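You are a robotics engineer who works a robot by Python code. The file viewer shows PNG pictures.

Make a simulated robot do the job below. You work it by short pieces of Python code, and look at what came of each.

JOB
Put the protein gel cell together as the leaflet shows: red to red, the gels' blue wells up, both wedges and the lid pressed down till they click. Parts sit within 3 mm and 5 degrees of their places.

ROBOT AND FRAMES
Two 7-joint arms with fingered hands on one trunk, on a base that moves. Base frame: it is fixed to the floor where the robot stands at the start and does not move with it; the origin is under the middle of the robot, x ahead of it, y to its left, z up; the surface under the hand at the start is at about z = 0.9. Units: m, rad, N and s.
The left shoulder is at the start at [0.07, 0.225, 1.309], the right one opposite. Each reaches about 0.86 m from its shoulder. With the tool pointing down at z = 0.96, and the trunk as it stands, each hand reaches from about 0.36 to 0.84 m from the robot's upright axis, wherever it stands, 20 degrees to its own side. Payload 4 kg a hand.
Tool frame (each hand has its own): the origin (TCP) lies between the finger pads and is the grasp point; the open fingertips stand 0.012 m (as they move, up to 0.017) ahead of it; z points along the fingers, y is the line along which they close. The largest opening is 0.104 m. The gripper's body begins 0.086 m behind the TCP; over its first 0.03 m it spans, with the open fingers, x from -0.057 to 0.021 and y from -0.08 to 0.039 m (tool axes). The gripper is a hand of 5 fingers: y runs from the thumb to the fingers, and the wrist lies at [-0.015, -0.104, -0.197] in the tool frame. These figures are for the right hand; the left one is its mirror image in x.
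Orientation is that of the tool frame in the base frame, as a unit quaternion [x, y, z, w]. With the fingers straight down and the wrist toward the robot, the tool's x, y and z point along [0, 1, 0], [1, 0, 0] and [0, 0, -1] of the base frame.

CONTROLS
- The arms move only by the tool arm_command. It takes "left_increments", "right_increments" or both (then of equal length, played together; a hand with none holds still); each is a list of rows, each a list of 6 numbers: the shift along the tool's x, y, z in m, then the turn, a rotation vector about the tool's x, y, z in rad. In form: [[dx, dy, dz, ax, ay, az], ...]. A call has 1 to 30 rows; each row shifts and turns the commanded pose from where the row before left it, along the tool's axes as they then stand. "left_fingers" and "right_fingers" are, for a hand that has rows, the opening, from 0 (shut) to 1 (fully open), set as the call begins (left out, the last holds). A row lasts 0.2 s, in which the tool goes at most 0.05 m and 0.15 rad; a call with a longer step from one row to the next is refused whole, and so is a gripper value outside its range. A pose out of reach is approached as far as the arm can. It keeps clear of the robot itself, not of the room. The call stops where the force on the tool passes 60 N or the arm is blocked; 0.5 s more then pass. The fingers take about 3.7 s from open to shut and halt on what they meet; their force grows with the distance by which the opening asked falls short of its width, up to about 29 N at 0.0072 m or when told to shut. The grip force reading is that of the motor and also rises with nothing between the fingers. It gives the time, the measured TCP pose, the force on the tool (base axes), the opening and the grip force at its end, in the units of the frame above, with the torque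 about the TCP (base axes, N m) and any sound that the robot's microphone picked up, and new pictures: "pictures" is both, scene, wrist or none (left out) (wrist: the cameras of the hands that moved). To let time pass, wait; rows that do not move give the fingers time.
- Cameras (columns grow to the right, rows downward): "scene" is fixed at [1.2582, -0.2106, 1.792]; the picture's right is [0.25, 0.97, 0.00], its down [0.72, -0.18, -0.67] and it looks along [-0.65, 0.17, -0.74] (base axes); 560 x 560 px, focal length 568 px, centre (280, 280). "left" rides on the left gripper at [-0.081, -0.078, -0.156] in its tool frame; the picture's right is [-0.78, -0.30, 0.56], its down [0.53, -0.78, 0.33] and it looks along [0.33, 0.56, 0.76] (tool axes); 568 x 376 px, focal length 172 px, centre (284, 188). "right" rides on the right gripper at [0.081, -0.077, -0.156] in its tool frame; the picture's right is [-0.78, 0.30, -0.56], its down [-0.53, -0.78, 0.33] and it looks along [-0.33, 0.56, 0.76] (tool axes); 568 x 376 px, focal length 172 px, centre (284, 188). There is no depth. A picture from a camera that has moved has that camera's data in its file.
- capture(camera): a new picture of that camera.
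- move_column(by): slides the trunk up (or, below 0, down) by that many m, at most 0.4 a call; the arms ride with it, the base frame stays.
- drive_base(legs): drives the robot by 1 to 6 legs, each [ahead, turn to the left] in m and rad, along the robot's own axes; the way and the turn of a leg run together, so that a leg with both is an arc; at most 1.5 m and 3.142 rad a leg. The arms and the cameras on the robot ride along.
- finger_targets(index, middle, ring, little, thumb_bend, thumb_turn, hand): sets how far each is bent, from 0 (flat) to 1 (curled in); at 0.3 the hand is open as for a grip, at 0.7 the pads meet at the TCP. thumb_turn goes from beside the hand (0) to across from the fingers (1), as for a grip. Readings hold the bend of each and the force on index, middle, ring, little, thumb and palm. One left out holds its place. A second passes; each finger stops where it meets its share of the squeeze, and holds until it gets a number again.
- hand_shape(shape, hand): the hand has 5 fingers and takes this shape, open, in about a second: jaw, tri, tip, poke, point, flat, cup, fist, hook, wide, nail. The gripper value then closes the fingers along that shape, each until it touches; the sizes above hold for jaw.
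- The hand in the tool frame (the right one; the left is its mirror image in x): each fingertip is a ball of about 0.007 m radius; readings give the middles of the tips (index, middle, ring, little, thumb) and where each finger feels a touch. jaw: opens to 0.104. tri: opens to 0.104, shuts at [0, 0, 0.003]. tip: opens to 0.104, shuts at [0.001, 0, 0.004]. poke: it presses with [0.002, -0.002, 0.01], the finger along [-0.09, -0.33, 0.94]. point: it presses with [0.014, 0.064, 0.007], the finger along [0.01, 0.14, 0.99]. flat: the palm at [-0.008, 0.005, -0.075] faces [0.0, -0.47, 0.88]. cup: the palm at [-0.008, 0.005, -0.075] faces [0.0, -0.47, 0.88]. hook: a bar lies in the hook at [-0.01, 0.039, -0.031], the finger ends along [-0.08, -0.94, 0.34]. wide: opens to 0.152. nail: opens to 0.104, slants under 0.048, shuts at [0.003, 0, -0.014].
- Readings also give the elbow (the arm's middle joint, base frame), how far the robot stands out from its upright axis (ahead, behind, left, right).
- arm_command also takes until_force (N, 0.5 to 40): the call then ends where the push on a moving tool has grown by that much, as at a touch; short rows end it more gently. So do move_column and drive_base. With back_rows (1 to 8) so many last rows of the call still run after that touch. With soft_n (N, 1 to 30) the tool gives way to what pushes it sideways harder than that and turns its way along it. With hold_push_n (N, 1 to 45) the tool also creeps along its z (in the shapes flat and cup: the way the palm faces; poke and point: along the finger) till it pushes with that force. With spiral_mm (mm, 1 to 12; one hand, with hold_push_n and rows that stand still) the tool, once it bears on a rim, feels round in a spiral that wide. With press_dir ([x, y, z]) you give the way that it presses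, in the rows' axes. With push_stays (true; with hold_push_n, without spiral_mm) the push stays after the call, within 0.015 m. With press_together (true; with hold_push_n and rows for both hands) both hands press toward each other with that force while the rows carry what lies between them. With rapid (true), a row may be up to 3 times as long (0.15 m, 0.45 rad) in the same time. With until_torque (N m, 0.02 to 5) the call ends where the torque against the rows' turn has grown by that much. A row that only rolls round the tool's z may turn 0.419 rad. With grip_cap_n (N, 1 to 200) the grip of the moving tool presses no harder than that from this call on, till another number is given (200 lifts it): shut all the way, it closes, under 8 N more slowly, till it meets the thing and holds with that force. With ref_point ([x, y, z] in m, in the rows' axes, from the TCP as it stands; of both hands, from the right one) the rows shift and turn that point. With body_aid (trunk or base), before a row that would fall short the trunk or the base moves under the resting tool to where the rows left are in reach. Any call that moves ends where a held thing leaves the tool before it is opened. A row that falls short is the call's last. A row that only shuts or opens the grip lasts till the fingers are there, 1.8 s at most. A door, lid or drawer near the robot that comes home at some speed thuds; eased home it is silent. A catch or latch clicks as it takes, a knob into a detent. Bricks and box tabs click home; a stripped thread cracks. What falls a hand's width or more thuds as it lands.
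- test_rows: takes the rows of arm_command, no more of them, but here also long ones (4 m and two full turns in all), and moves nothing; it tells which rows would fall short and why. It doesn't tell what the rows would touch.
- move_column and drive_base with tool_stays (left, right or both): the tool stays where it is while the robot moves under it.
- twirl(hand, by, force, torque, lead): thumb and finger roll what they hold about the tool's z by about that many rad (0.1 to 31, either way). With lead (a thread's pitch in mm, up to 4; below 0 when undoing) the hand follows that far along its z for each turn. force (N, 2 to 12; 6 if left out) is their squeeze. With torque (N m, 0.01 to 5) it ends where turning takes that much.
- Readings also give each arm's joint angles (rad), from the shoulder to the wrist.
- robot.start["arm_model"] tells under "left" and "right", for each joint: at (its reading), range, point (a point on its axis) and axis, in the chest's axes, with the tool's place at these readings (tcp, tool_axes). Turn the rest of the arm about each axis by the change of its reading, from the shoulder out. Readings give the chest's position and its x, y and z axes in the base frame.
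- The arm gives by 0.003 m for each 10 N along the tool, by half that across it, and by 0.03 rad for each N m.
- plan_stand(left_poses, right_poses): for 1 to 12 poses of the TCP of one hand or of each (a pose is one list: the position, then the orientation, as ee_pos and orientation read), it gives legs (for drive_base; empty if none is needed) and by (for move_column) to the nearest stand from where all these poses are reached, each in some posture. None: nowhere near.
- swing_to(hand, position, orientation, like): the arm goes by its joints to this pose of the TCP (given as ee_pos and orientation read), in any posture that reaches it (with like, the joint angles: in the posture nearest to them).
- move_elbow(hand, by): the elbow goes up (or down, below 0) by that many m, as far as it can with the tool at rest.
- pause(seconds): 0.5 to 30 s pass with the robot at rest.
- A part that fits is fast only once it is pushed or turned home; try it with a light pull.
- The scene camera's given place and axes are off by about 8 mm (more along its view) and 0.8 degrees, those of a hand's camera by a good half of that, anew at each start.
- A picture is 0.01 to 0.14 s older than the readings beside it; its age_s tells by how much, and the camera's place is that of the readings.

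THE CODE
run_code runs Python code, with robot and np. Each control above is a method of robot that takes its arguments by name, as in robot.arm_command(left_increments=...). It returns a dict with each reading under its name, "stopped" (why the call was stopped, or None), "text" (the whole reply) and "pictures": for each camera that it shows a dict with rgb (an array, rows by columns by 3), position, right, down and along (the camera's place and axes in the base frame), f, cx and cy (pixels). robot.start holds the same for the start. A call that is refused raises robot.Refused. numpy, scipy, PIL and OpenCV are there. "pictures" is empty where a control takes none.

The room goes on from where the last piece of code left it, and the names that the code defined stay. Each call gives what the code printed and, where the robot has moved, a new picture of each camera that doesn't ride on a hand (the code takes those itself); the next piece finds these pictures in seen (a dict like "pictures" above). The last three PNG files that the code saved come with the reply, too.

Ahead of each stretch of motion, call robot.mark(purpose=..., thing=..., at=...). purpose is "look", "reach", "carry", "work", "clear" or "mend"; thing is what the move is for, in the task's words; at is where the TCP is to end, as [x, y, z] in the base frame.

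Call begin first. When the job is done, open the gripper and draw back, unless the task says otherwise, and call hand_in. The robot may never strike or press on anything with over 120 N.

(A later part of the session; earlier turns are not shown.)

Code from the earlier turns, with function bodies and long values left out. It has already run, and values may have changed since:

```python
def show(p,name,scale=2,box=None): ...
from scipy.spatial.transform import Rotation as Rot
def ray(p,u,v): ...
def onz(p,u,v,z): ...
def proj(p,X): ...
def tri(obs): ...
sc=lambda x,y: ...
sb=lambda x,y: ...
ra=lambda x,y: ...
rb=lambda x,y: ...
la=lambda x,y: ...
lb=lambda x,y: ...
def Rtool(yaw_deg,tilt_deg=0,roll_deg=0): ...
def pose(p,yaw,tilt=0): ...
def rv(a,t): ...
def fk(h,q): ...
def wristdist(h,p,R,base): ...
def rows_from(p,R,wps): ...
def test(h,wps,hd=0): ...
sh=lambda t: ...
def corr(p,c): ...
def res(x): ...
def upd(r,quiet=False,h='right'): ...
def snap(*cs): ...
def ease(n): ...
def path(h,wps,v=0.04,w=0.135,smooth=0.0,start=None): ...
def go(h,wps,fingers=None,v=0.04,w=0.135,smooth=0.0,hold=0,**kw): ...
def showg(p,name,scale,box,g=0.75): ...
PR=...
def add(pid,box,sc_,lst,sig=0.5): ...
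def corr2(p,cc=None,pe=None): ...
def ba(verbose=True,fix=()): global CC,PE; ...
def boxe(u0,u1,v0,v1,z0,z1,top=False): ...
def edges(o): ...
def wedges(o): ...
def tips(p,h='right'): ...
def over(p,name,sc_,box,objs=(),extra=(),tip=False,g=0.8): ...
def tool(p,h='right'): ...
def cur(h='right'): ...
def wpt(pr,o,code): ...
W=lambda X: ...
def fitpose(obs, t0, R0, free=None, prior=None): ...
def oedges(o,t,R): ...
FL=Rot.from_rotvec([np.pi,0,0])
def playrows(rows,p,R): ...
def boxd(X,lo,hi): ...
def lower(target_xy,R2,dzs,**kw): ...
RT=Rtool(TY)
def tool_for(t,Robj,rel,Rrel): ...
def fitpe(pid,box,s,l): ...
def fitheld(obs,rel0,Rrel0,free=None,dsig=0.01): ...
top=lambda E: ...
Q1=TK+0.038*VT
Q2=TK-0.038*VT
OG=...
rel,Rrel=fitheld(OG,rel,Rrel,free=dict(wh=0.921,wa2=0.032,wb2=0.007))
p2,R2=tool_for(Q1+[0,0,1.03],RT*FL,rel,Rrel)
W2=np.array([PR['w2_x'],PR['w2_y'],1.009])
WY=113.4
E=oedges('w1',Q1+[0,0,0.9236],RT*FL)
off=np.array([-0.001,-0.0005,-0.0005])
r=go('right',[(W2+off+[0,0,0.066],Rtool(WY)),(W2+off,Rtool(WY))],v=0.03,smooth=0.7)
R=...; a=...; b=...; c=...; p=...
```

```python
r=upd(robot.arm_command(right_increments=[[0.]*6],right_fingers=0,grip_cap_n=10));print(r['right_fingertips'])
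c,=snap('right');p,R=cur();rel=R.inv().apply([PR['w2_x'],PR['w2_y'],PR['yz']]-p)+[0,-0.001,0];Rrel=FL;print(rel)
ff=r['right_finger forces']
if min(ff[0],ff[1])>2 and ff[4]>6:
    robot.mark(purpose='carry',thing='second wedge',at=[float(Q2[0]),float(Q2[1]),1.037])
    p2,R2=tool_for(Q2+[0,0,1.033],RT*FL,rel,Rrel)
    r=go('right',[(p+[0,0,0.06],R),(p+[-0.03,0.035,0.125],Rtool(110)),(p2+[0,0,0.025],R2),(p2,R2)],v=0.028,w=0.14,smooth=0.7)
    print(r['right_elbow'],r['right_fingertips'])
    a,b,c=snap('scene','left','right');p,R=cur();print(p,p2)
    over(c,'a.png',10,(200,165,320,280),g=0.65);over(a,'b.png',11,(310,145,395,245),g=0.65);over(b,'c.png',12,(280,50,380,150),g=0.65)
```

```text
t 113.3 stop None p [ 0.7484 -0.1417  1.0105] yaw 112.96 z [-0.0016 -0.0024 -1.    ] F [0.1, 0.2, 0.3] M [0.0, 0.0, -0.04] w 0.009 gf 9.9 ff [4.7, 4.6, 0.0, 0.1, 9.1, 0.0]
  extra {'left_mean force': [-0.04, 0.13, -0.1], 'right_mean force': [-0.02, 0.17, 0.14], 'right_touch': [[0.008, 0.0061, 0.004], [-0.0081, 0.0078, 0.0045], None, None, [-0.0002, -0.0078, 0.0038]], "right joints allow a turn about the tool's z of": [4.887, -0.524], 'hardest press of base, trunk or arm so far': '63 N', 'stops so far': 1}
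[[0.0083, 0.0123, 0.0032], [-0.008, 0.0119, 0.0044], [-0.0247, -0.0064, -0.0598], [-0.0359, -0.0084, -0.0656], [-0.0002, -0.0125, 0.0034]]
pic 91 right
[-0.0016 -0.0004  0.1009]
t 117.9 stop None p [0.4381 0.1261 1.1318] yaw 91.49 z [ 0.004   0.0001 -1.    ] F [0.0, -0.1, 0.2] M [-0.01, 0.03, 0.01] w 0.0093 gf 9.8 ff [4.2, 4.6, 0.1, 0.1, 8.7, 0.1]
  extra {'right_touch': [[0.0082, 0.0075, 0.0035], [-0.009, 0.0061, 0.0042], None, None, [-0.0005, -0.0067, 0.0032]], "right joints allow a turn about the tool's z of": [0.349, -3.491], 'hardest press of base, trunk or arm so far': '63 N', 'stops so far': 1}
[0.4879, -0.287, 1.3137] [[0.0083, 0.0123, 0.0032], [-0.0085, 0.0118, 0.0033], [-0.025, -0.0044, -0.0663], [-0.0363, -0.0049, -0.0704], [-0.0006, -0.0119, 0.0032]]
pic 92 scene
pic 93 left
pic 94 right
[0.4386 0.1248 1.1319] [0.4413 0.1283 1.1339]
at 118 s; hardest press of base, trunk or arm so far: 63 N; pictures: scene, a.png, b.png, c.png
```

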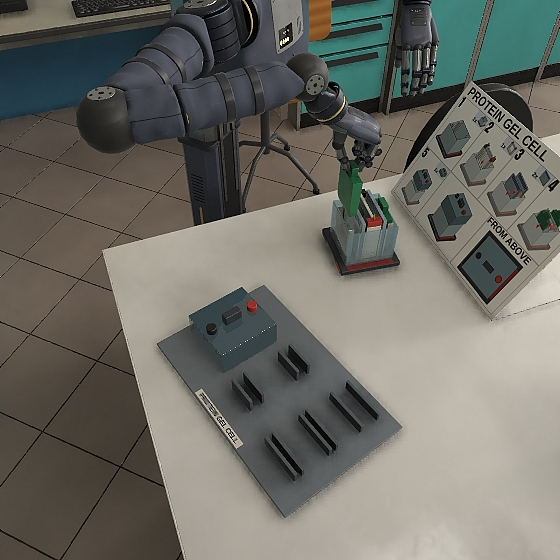

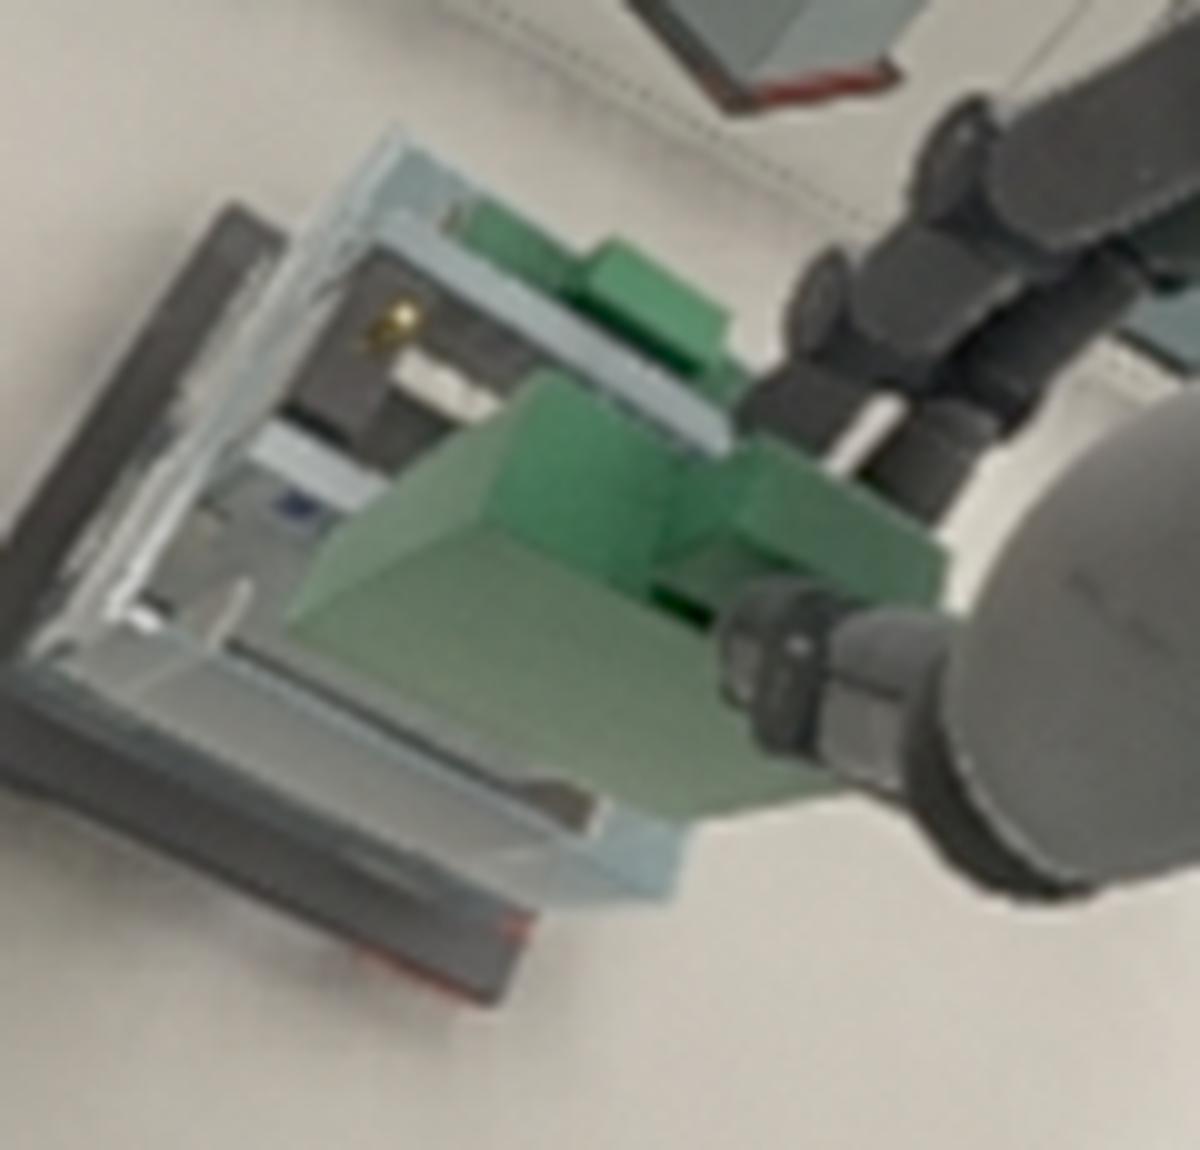

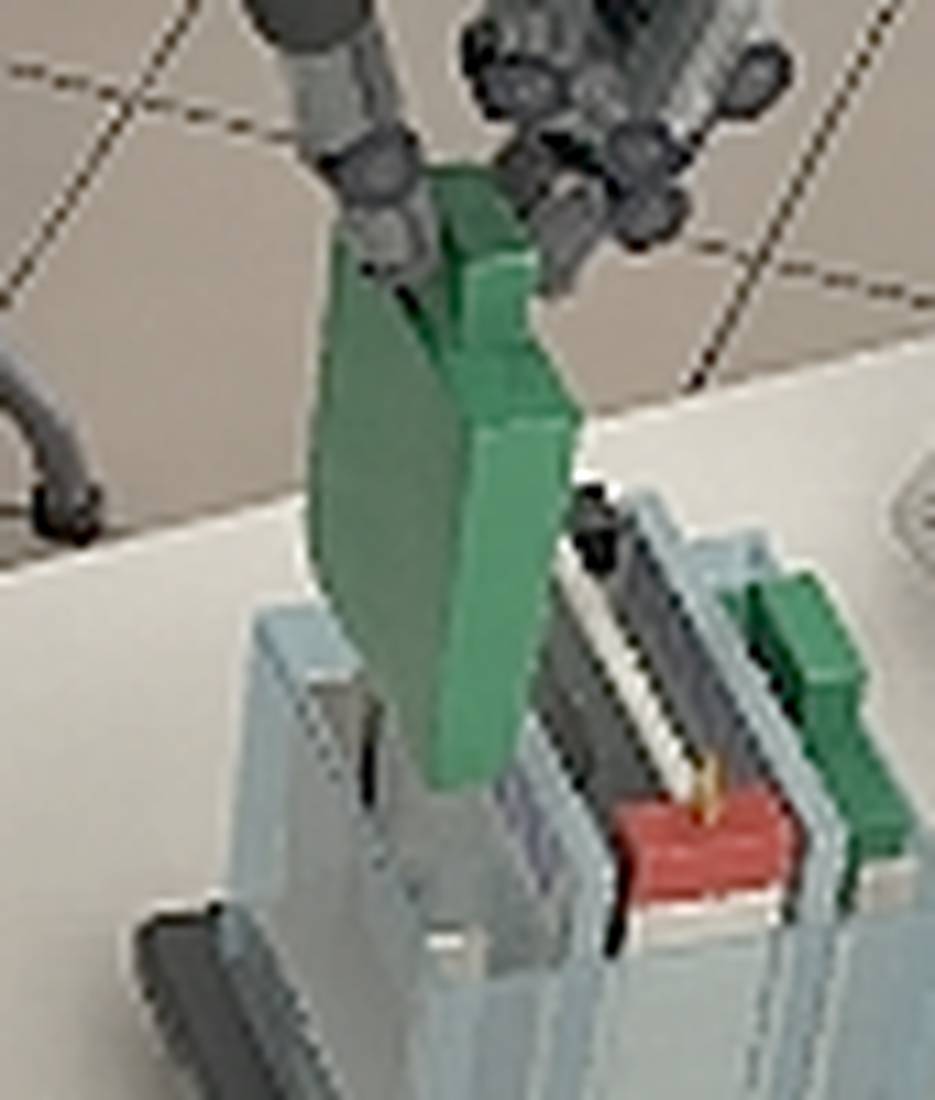

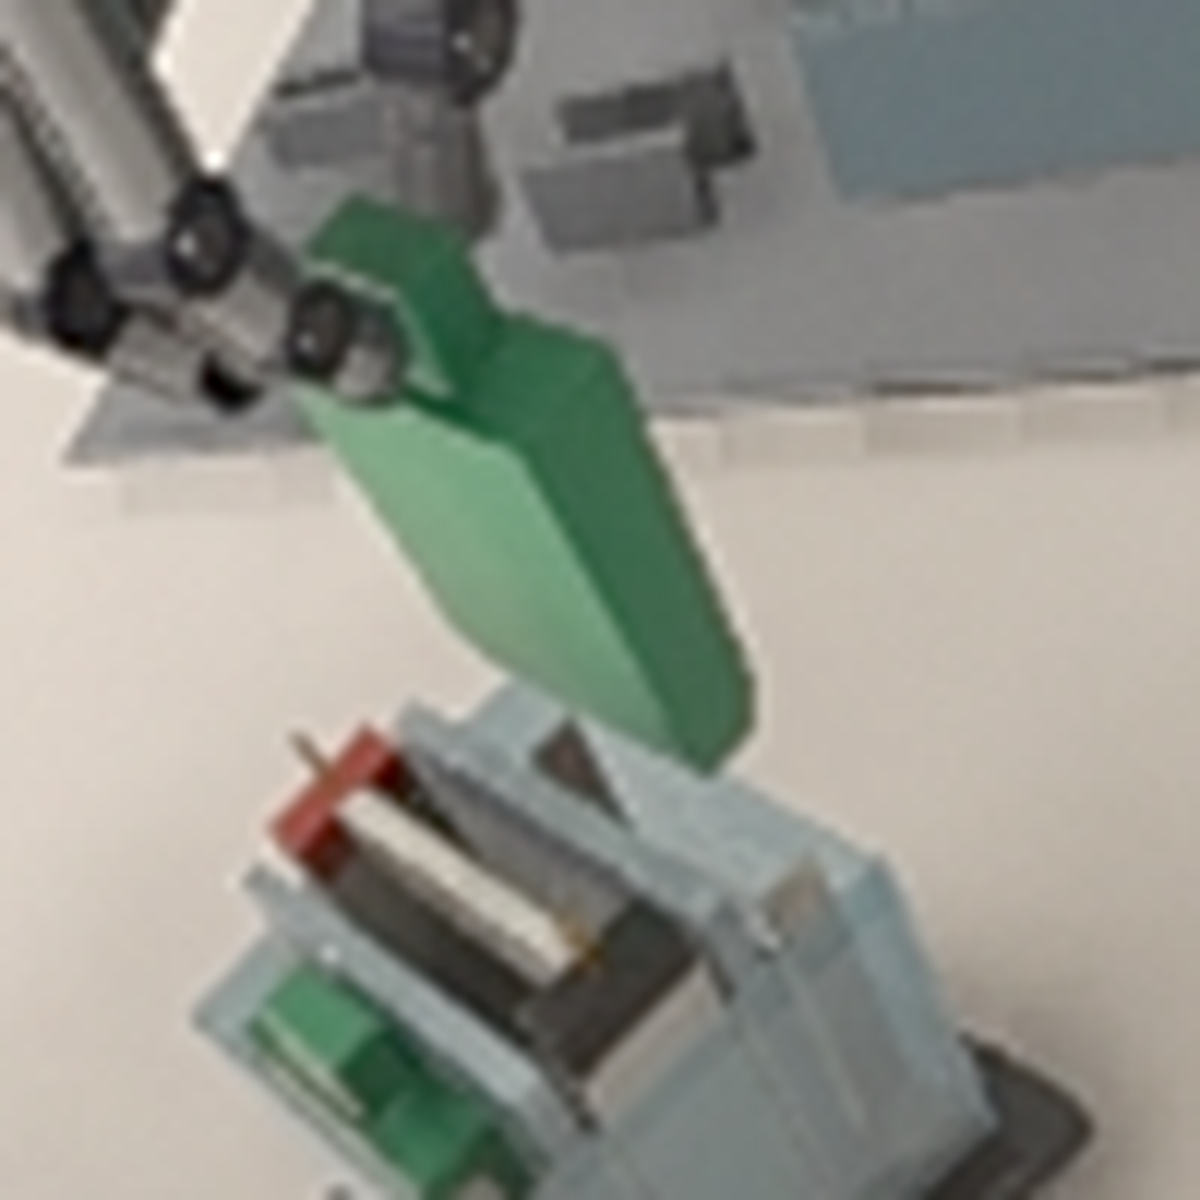

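```python
PR.update(wh=0.920,wa2=0.0311,wb2=0.0061)
fitpe(94,(200,165),10,[('-ta,tb,tz',395,120),('-ba,bb,bz',232,198),('ta,-tb,tz',670,902),('ba,-bb,bz',497,1006)])
fitpe(93,(280,50),12,[('ta,tb,tz',186,1015),('-ta,-tb,tz',888,857)])
OG=[(94,(200,165),10,[('wa,-wb,wz',550,358),('wa,wb,wz',475,512),('wa,wb,wh',282,622),('-wa,wb,wh',668,825),('wta,-wtb,wtz',756,430),('-wta,-wtb,wtz',953,552),('wta,wtb,wtz',724,530)]),
(92,(310,145),11,[('-wa,wb,wz',474,432),('-wa,-wb,wz',583,415),('-wta,wtb,wtz',466,265),('-wta,-wtb,wtz',536,252),('-wa2,wb2,yz',432,793),('-wa2,-wb2,yz',492,783)]),
(93,(280,50),12,[('wa,wb,wz',610,346),('wa,-wb,wz',518,448),('wa2,-wb2,yz',706,778),('wa2,wb2,yz',756,728),('-wta,wtb,wtz',355,190),('-wta,-wtb,wtz',300,253)])]
rel,Rrel=fitheld(OG,rel,Rrel);print(Q2)
p,R=cur();p2,R2=tool_for(Q2+[0,0,1.03],RT*FL,rel,Rrel);print(p2-p,np.degrees((R.inv()*R2).as_rotvec()))
if np.linalg.norm((p2-p)[:2])<0.008 and (R.inv()*R2).magnitude()<0.08:
    r=lower(p2[:2]+[-0.0004,-0.0004],R2,[0.0005,0.002]+[0.003]*12+[0.005]*9+[0.002]*6,until_force=3)
    a,b,c=snap('scene','left','right');p,R=cur();print(p,p+R.apply(rel),r['right_fingertips'])
    E=oedges('w1',p+R.apply(rel),R*Rrel)
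    over(c,'a.png',8,(190,130,340,280),['tank'],[E]);over(a,'b.png',11,(315,165,400,265));over(b,'c.png',12,(275,70,375,170))
```

```text
pe 94 [-0.     -0.0001 -0.      0.0003 -0.0002 -0.0001] [ 0.  -0.  -0.3 -0.2  0.1 -0.  -0.  -0.2] [ 0.1  0.1 -0.3 -0.1  0.1  0.1 -0.  -0.1]
pe 93 [ 0.0006  0.0004 -0.0001 -0.0008  0.0017  0.0009] [0.5 0.4 1.2 0.5] [-0.   0.1  0.5  0.2]
res [-0.4  0.7  0.6 -0.2 -0.5  0.5  0.5 -0.1  0.7  0.1  0.2 -0.5  0.5 -0.3 -0.4  0.1 -0.4  0.1 -0.5 -0.2 -0.6  0.1 -0.2 -0.2  0.1 -0.3  0.8 -0.1  0.4
  0.7 -0.1  0.9 -0.1  0.6 -0.1 -0.  -0.2  0.3]
rel [-0.0017 -0.0005  0.1015] [ 1.0128 -0.0955 -0.6251] {} [] sd [0.0005 0.0004 0.0003 0.0046 0.0054 0.0065]
world [0.4408 0.1244 1.0305] [-178.0641    0.3752    0.9857]
[0.4428 0.1279 0.    ]
[ 0.0027  0.0018 -0.0005] [-0.9795  0.3748  1.2176]
t 124.1 stop None p [0.4414 0.1315 1.0366] yaw 90.11 z [-0.002   0.016  -0.9999] F [-0.2, -0.1, -0.7] M [-0.02, 0.01, -0.01] w 0.0108 gf 10.2 ff [4.5, 4.2, 0.1, 0.1, 9.1, 0.0]
  extra {'right_touch': [[0.009, 0.0065, 0.0032], [-0.0094, 0.0067, 0.0032], None, None, [-0.0005, -0.0088, 0.0031]], "right joints allow a turn about the tool's z of": [0.524, -3.665], 'hardest press of base, trunk or arm so far': '63 N', 'stops so far': 1}
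pic 95 scene
pic 96 left
pic 97 right
[0.4415 0.13   1.0359] [0.4431 0.1315 0.9344] [[0.0098, 0.0106, 0.0028], [-0.0094, 0.0124, 0.0023], [-0.025, -0.0044, -0.0663], [-0.0363, -0.0049, -0.0704], [-0.0001, -0.013, 0.0028]]
at 124 s; hardest press of base, trunk or arm so far: 63 N; pictures: scene, a.png, b.png, c.png
```

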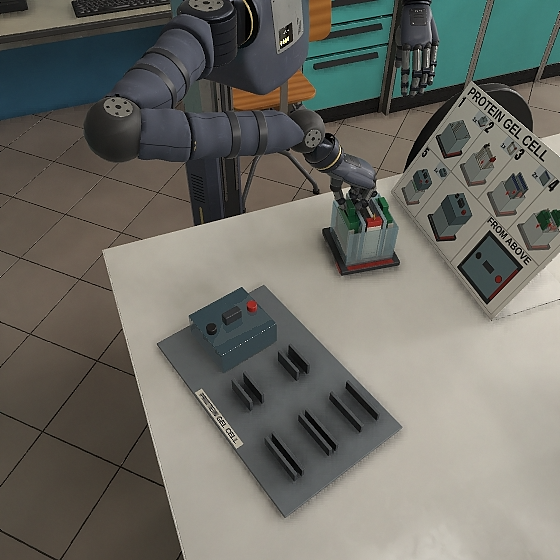

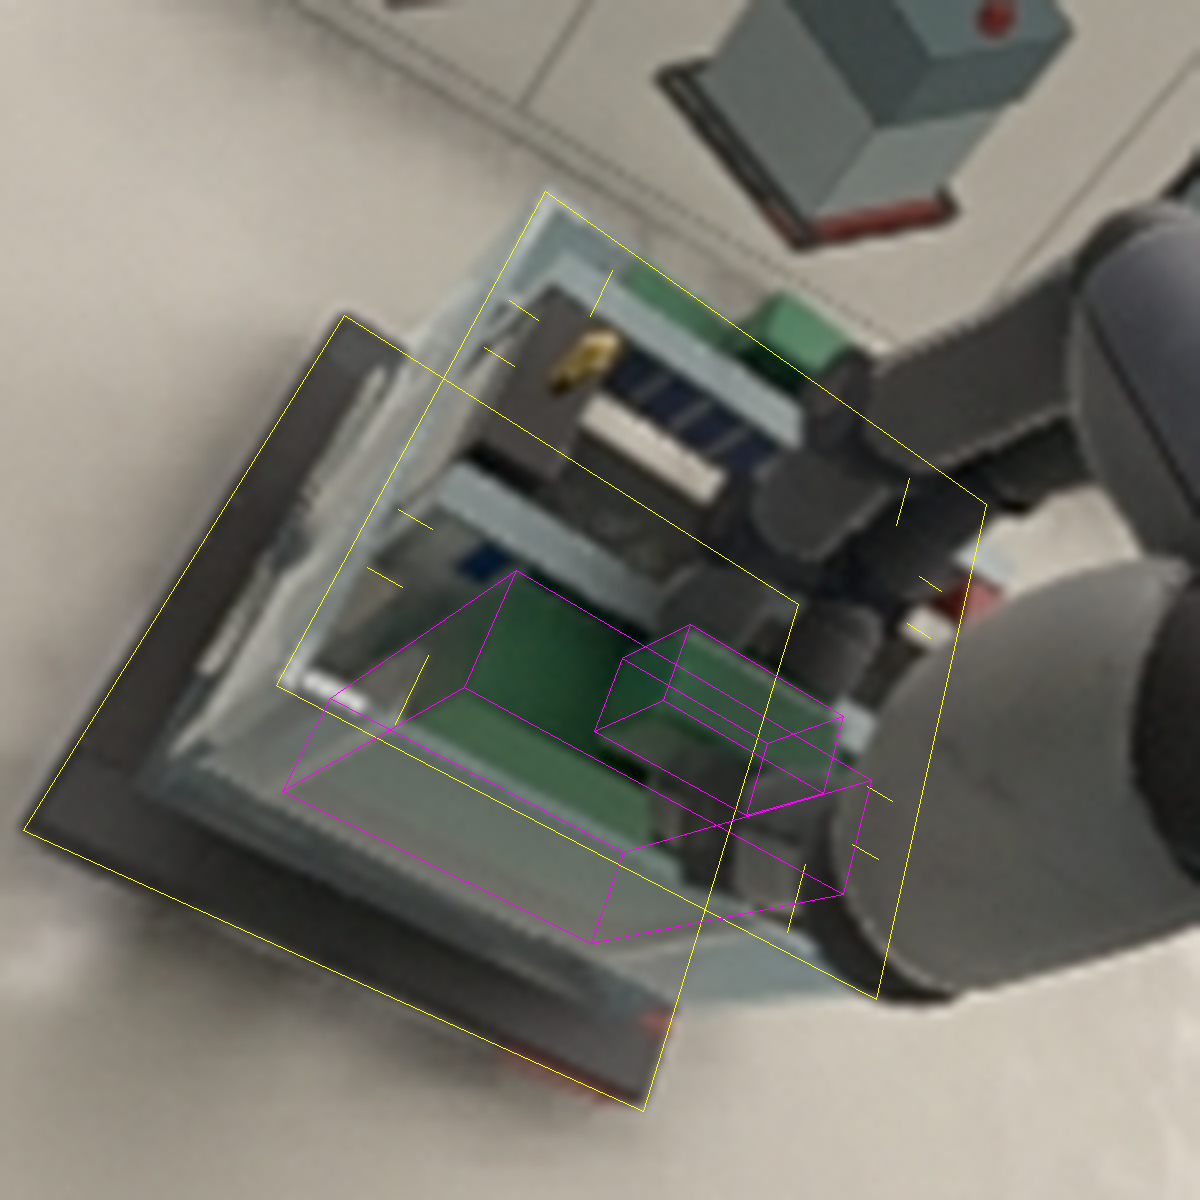

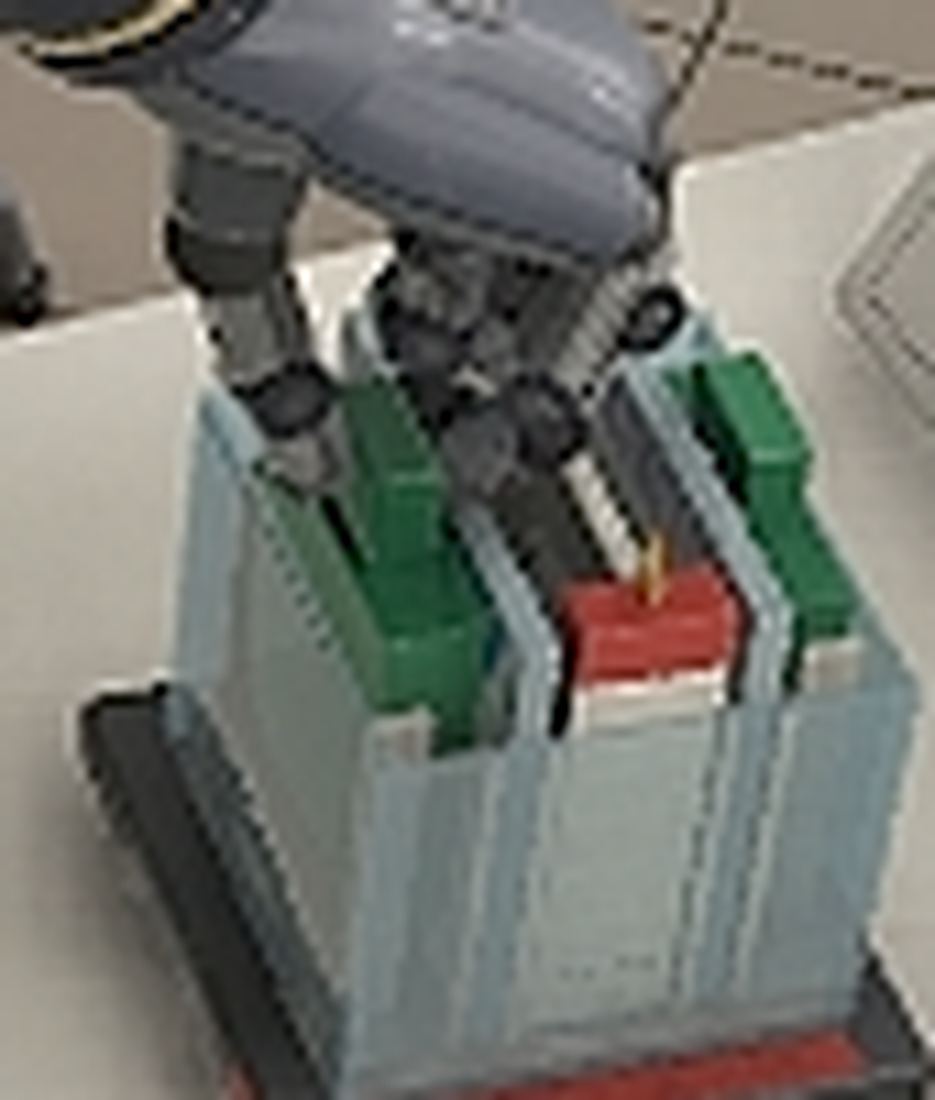

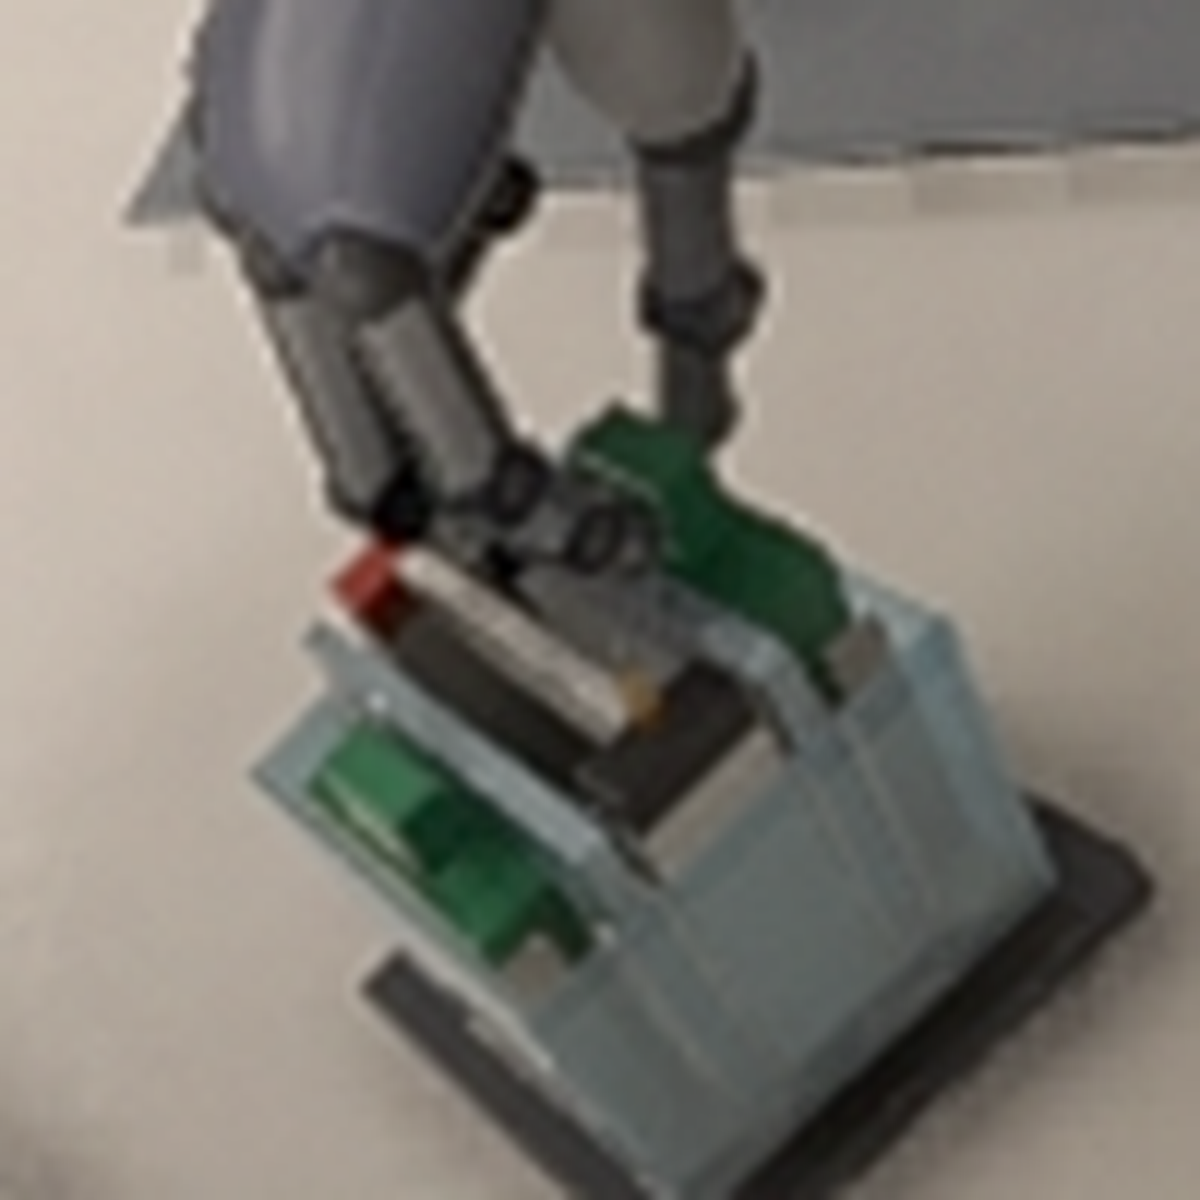

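```python
fd=np.array([-0.09,-0.33,0.94]);fd/=np.linalg.norm(fd);ax=np.cross(fd,[0,0,1.]);Rk=Rot.from_rotvec(ax/np.linalg.norm(ax)*np.arccos(fd[2]))
pk=np.array([0.002,-0.002,0.010])
p,R=cur()
for yw in (90,75,60):
    RP=Rtool(yw)*Rk
    print(yw,sh(test('right',[(p+[0,0,0.02],R),(Q2+[0,0,1.06]-RP.apply(pk),RP),(Q2+[0,0,1.01]-RP.apply(pk),RP),(Q2+[0,0,1.06]-RP.apply(pk),RP),(Q1+[0,0,1.06]-RP.apply(pk),RP),(Q1+[0,0,1.01]-RP.apply(pk),RP)])))
RP=Rtool(95)*Rk;print(sh(test('right',[(Q2+[0,0,1.06]-RP.apply(pk),RP),(Q2+[0,0,1.01]-RP.apply(pk),RP)])))
for yw in (60,75,90,105,120):
    RP=Rtool(yw)*Rk;print(yw,wristdist('right',Q2+[0,0,1.027]-RP.apply(pk),RP,(0,0,0.834,1.307)))
```

```text
90 every row is in reach
75 every row is in reach
60 right hand would fall short: row 2, 3, 4, 5 (row 2: joint 4 at its end (1 is at the shoulder); short by 0.007 m and 0.262 rad; another posture of the arm reaches the last pose; with body_aid the robot looks for a place from which the rows are in reach)
every row is in reach
60 (np.float64(0.2243088751349162), array([ 0.2389, -0.31  , -0.1207]))
75 (np.float64(0.25748591826594147), array([ 0.2617, -0.3474, -0.1207]))
90 (np.float64(0.29626828701811125), array([ 0.2935, -0.3776, -0.1207]))
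105 (np.float64(0.33656889895912234), array([ 0.3319, -0.3986, -0.1207]))
120 (np.float64(0.3755957120321538), array([ 0.3745, -0.4089, -0.1207]))
at 124 s; hardest press of base, trunk or arm so far: 63 N; pictures: scene
```

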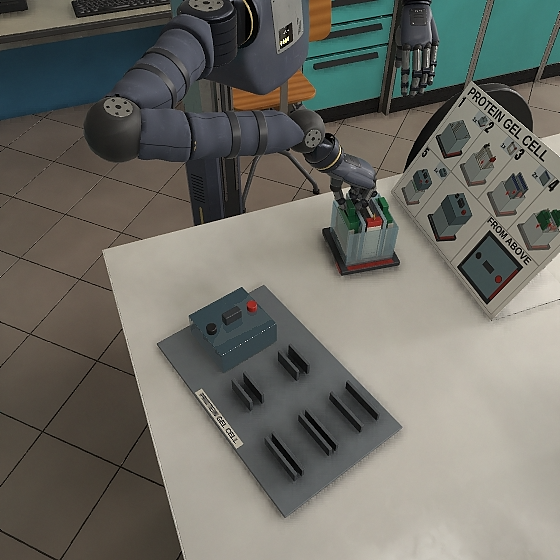

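```python
RP=Rtool(95)*Rk;ph=Q2+[0,0,1.052]-RP.apply(pk)
robot.mark(purpose='clear',thing='second wedge',at=[float(v) for v in ph])
p,R=cur()
r=upd(robot.arm_command(right_increments=[[0.]*6]*3+path('right',[(p+[0,0,0.012],R),(ph,RP)],v=0.012,w=0.1),right_fingers=0.22))
robot.mark(purpose='work',thing='second wedge',at=[float(v) for v in ph-[0,0,0.027]])
r=upd(robot.hand_shape(shape='poke',hand='right'));print(r['right_fingertips'],r['right_bend'])
a,b,c=snap('scene','left','right');p,R=cur();print(p,tips(c),Q2)
E=[top(oedges('w1',q+[0,0,0.9236],RT*FL)) for q in(Q1,Q2)]
over(c,'a.png',8,(190,140,340,290),[],E,tip=True);over(a,'b.png',11,(315,165,400,265),[],E,tip=True);over(b,'c.png',12,(275,70,375,170),[],E,tip=True)
```

```text
t 127.2 stop None p [0.4457 0.1278 1.0632] yaw 93.5 z [-0.1149  0.3209 -0.9401] F [0.3, -0.2, 0.3] M [0.0, 0.05, -0.03] w 0.0231 gf 0.0 ff [0.0, 0.0, 0.0, 0.0, 0.0, 0.0]
  extra {"right joints allow a turn about the tool's z of": [0.0, -3.316], 'hardest press of base, trunk or arm so far': '63 N', 'stops so far': 1}
t 128.8 stop None p [0.4459 0.128  1.063 ] yaw 93.5 z [-0.1149  0.319  -0.9408] F [0.0, -0.6, 0.5] M [0.02, 0.0, -0.03] w 0.0001 gf 0.0 ff [0.0, 0.0, 0.0, 0.1, 0.0, 0.0]
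  extra {'hardest press of base, trunk or arm so far': '63 N', 'stops so far': 1}
[[0.0019, 0.006, 0.0041], [-0.0085, -0.0039, -0.0416], [-0.0249, -0.0073, -0.0488], [-0.0386, -0.0094, -0.0549], [0.0114, 0.0008, -0.0407]] [0.69, 0.9, 0.91, 0.91, 1.0, 0.95]
pic 98 scene
pic 99 left
pic 100 right
[0.4467 0.1261 1.0626] [[0.444  0.1329 1.0609]
 [0.4602 0.1099 1.0997]
 [0.4401 0.1128 1.1022]] [0.4428 0.1279 0.    ]
at 129 s; hardest press of base, trunk or arm so far: 63 N; pictures: scene, a.png, b.png, c.png
```

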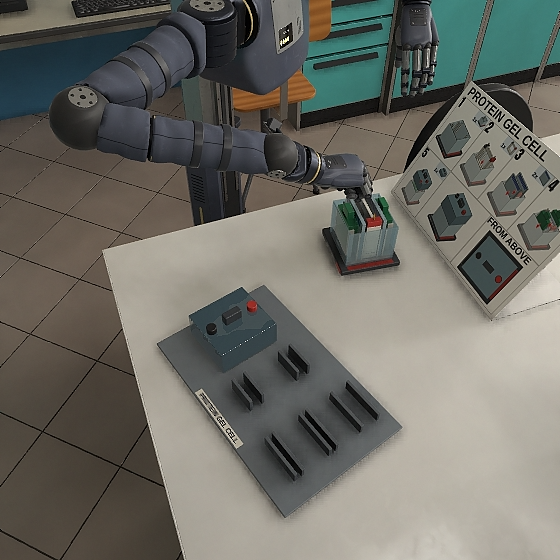

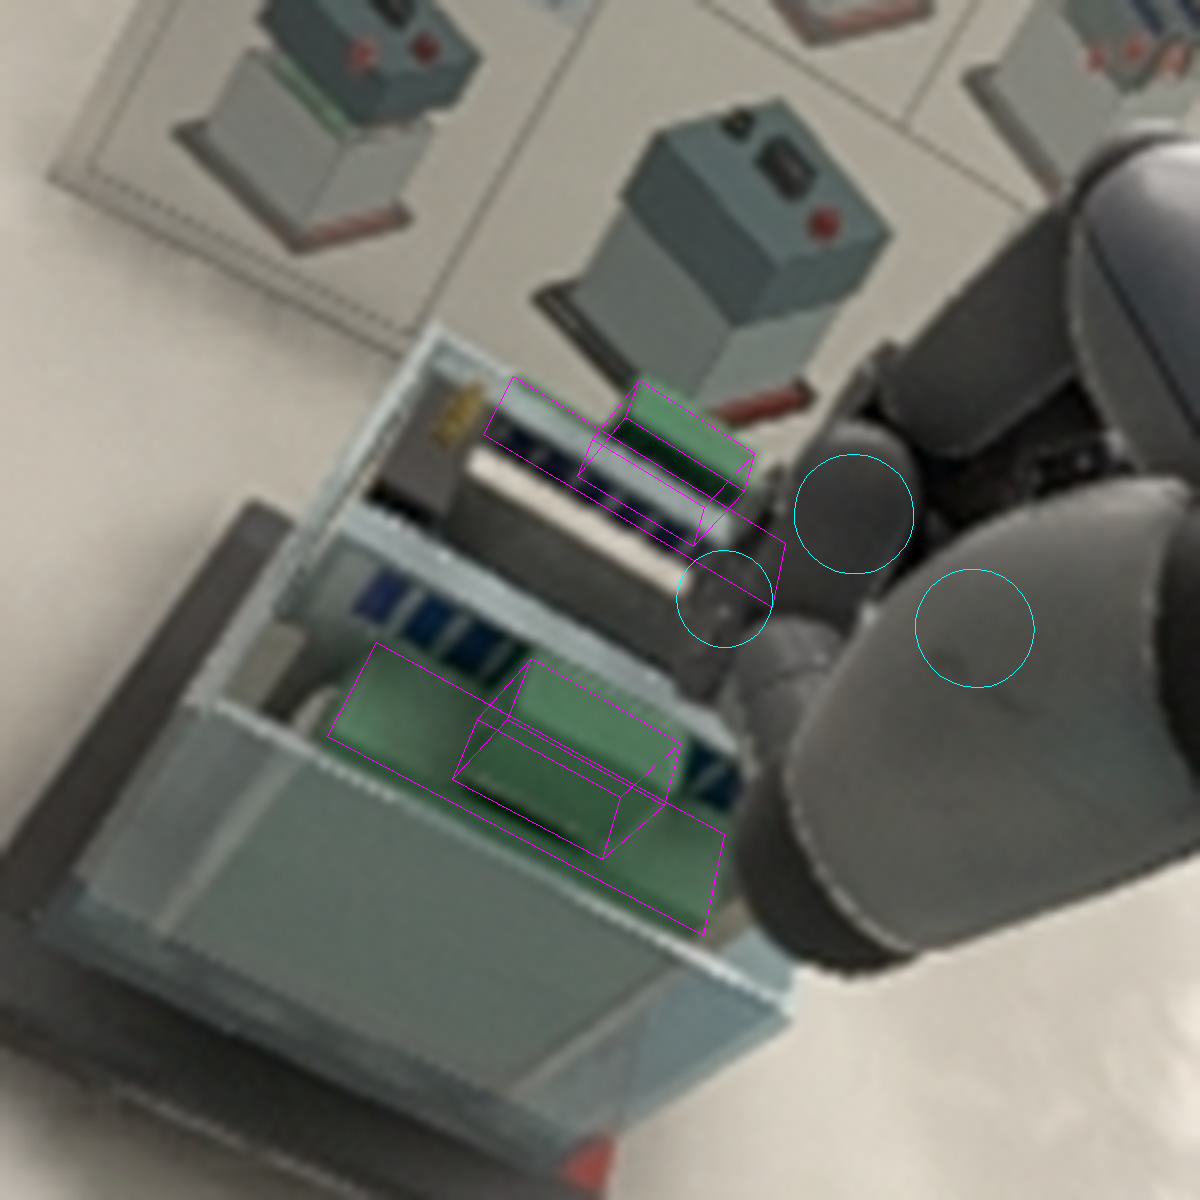

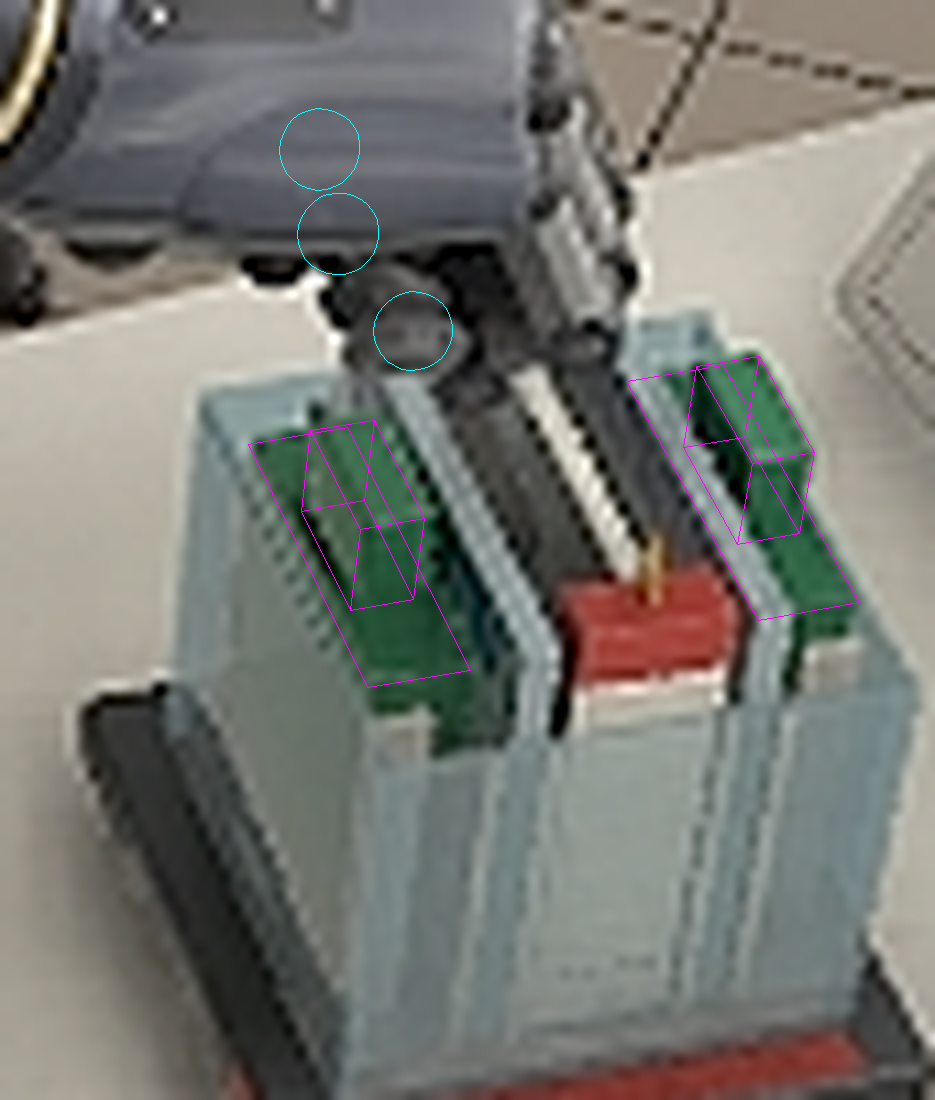

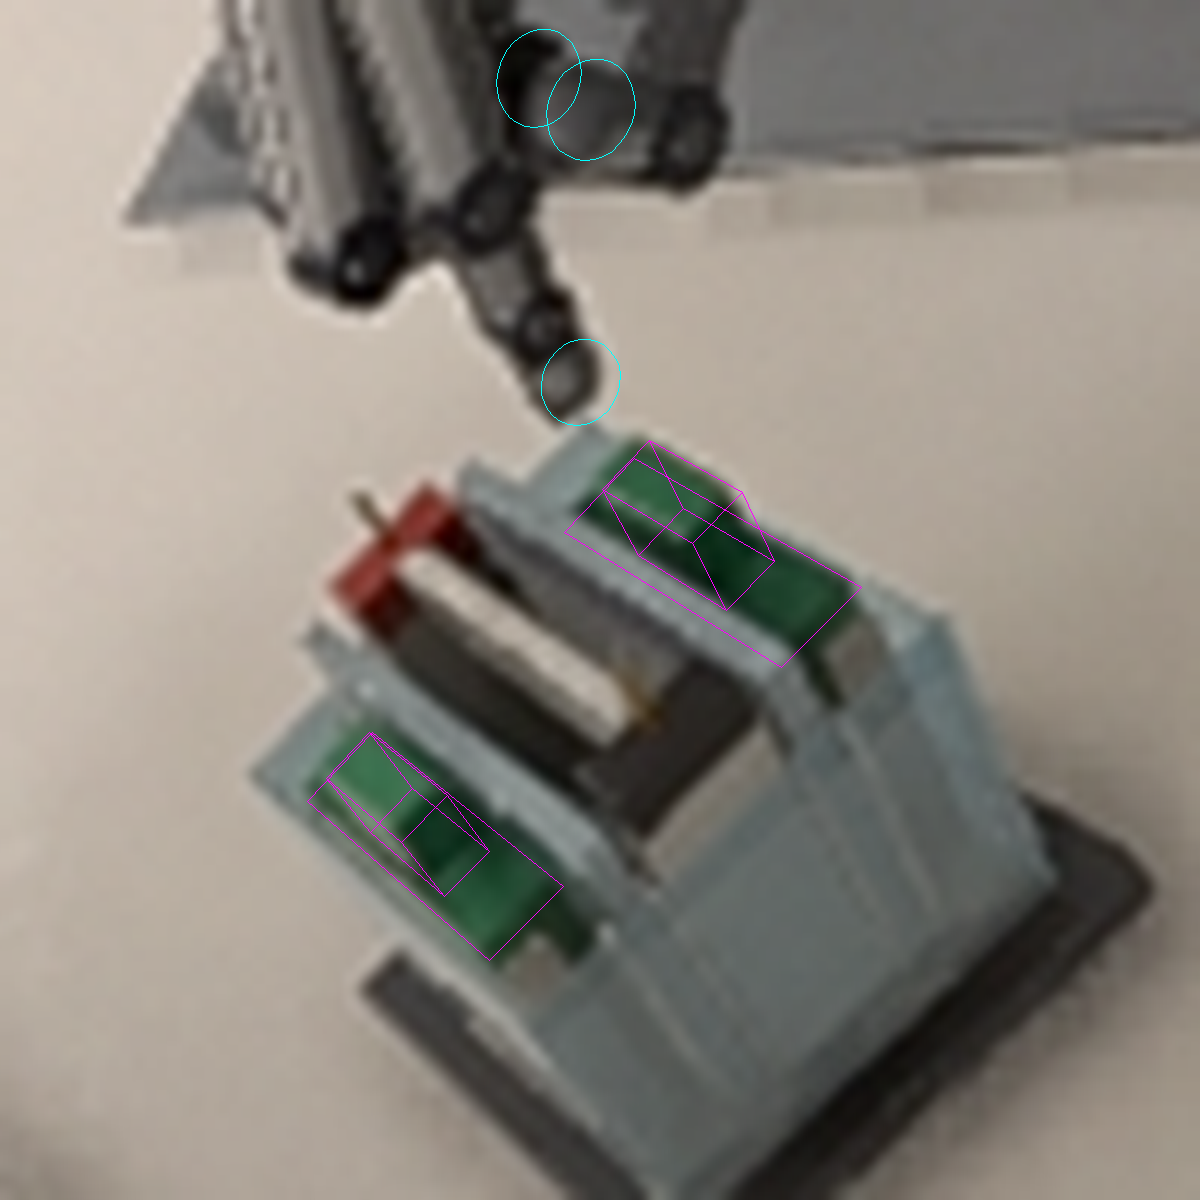

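```python
p,R=cur();tipc=np.array([0.0019,0.006,0.0041])
tgt=Q2+[0,0.0003,0]-R.apply(tipc)
r=lower(tgt[:2],R,[0.002,0.005,0.005,0.005,0.005,0.003]+[0.0015]*14,until_force=22)
print(r['text'])
a,b,c=snap('scene','left','right');p,R=cur();print(p,tips(c)[0])
over(c,'a.png',8,(190,140,340,290),[],E,tip=True);over(b,'c.png',12,(275,70,375,170),[],E,tip=True)
```

```text
t 132.7 stop stopped in row 17 (right hand): the force on the tool changed by as much as was asked; the commanded pose now lies on the row's line, as far along as the tool got p [0.4434 0.1221 1.0358] yaw 93.54 z [-0.1092  0.3287 -0.9381] F [-0.3, 0.2, 2.6] M [-0.02, 0.01, 0.03] w 0.0001 gf 0.1 ff [2.7, 0.0, 0.0, 0.0, 0.0, 0.0]
  extra {'right_touch': [[0.0033, 0.0019, 0.0096], None, None, None, None], "right joints allow a turn about the tool's z of": [0.0, 0.0], 'heard': 'snap', 'hardest press of base, trunk or arm so far': '63 N', 'stops so far': 1, 'stopped in row 17 (right hand)': "the force on the tool changed by as much as was asked; the commanded pose now lies on the row's line, as far along as the tool got"}
time_s: 132.7
left_ee_pos: [0.2153, 0.3097, 1.1717]
left_orientation: [0.777, 0.629, -0.001, 0.001]
left_force: [-0.4, 0.0, -0.1]
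left_moment: [-0.01, -0.01, -0.02]
left_gripper_width: 0.1038
left_gripper_force: 0.1
left_shape: jaw
left_bend: [0.3, 0.3, 0.3, 0.3, 0.3, 0.97]
left_finger forces: [0.0, 0.0, 0.0, 0.0, 0.0, 0.0]
left_fingertips: [[-0.0056, 0.0583, 0.0027], [0.0108, 0.0593, 0.0038], [0.0285, 0.0592, 0.0001], [0.043, 0.0572, -0.0185], [-0.0002, -0.0585, 0.0018]]
left_joint angles: [1.731, 0.824, -1.501, 2.351, 1.454, -1.061, 0.567]
left_elbow: [-0.131, 0.5311, 1.3449]
right_ee_pos: [0.4434, 0.1221, 1.0358]
right_orientation: [-0.038, 0.984, 0.169, -0.049]
right_force: [-0.3, 0.2, 2.6]
right_moment: [-0.02, 0.01, 0.03]
right_gripper_width: 0.0001
right_gripper_force: 0.1
right_shape: poke
right_bend: [0.71, 0.93, 0.95, 0.96, 1.0, 1.0]
right_finger forces: [2.7, 0.0, 0.0, 0.0, 0.0, 0.0]
right_fingertips: [[0.0022, 0.0011, 0.0029], [-0.0089, -0.0035, -0.0466], [-0.0249, -0.0078, -0.0545], [-0.0387, -0.0078, -0.061], [0.0062, -0.0036, -0.0409]]
right_touch: [[0.0033, 0.0019, 0.0096], -, -, -, -]
right_joint angles: [1.422, 1.642, -1.899, 2.276, 1.89, -0.272, -0.621]
right_elbow: [0.4549, -0.3245, 1.303]
right joints allow a turn about the tool's z of: [0.0, 0.0]
trunk travel left (down, up): [-0.802, 0.138]
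robot x, y, heading: [0.0025, 0.0016, 0.834]
stands out: [0.45, 0.27, 0.52, 0.623]
chest position: [-0.0007, -0.0003, 1.307]
chest axes: [[0.6705, 0.7419, 0.0004], [-0.7419, 0.6705, -0.0003], [-0.0004, -0.0001, 1.0]]
heard: snap
hardest press of base, trunk or arm so far: 63 N
stops so far: 1
stopped in row 17 (right hand): the force on the tool changed by as much as was asked; the commanded pose now lies on the row's line, as far along as the tool got
pic 101 scene
pic 102 left
pic 103 right
[0.4441 0.122  1.0367] [0.4415 0.1238 1.0345]
at 133 s; hardest press of base, trunk or arm so far: 63 N; pictures: scene, a.png, c.png
```

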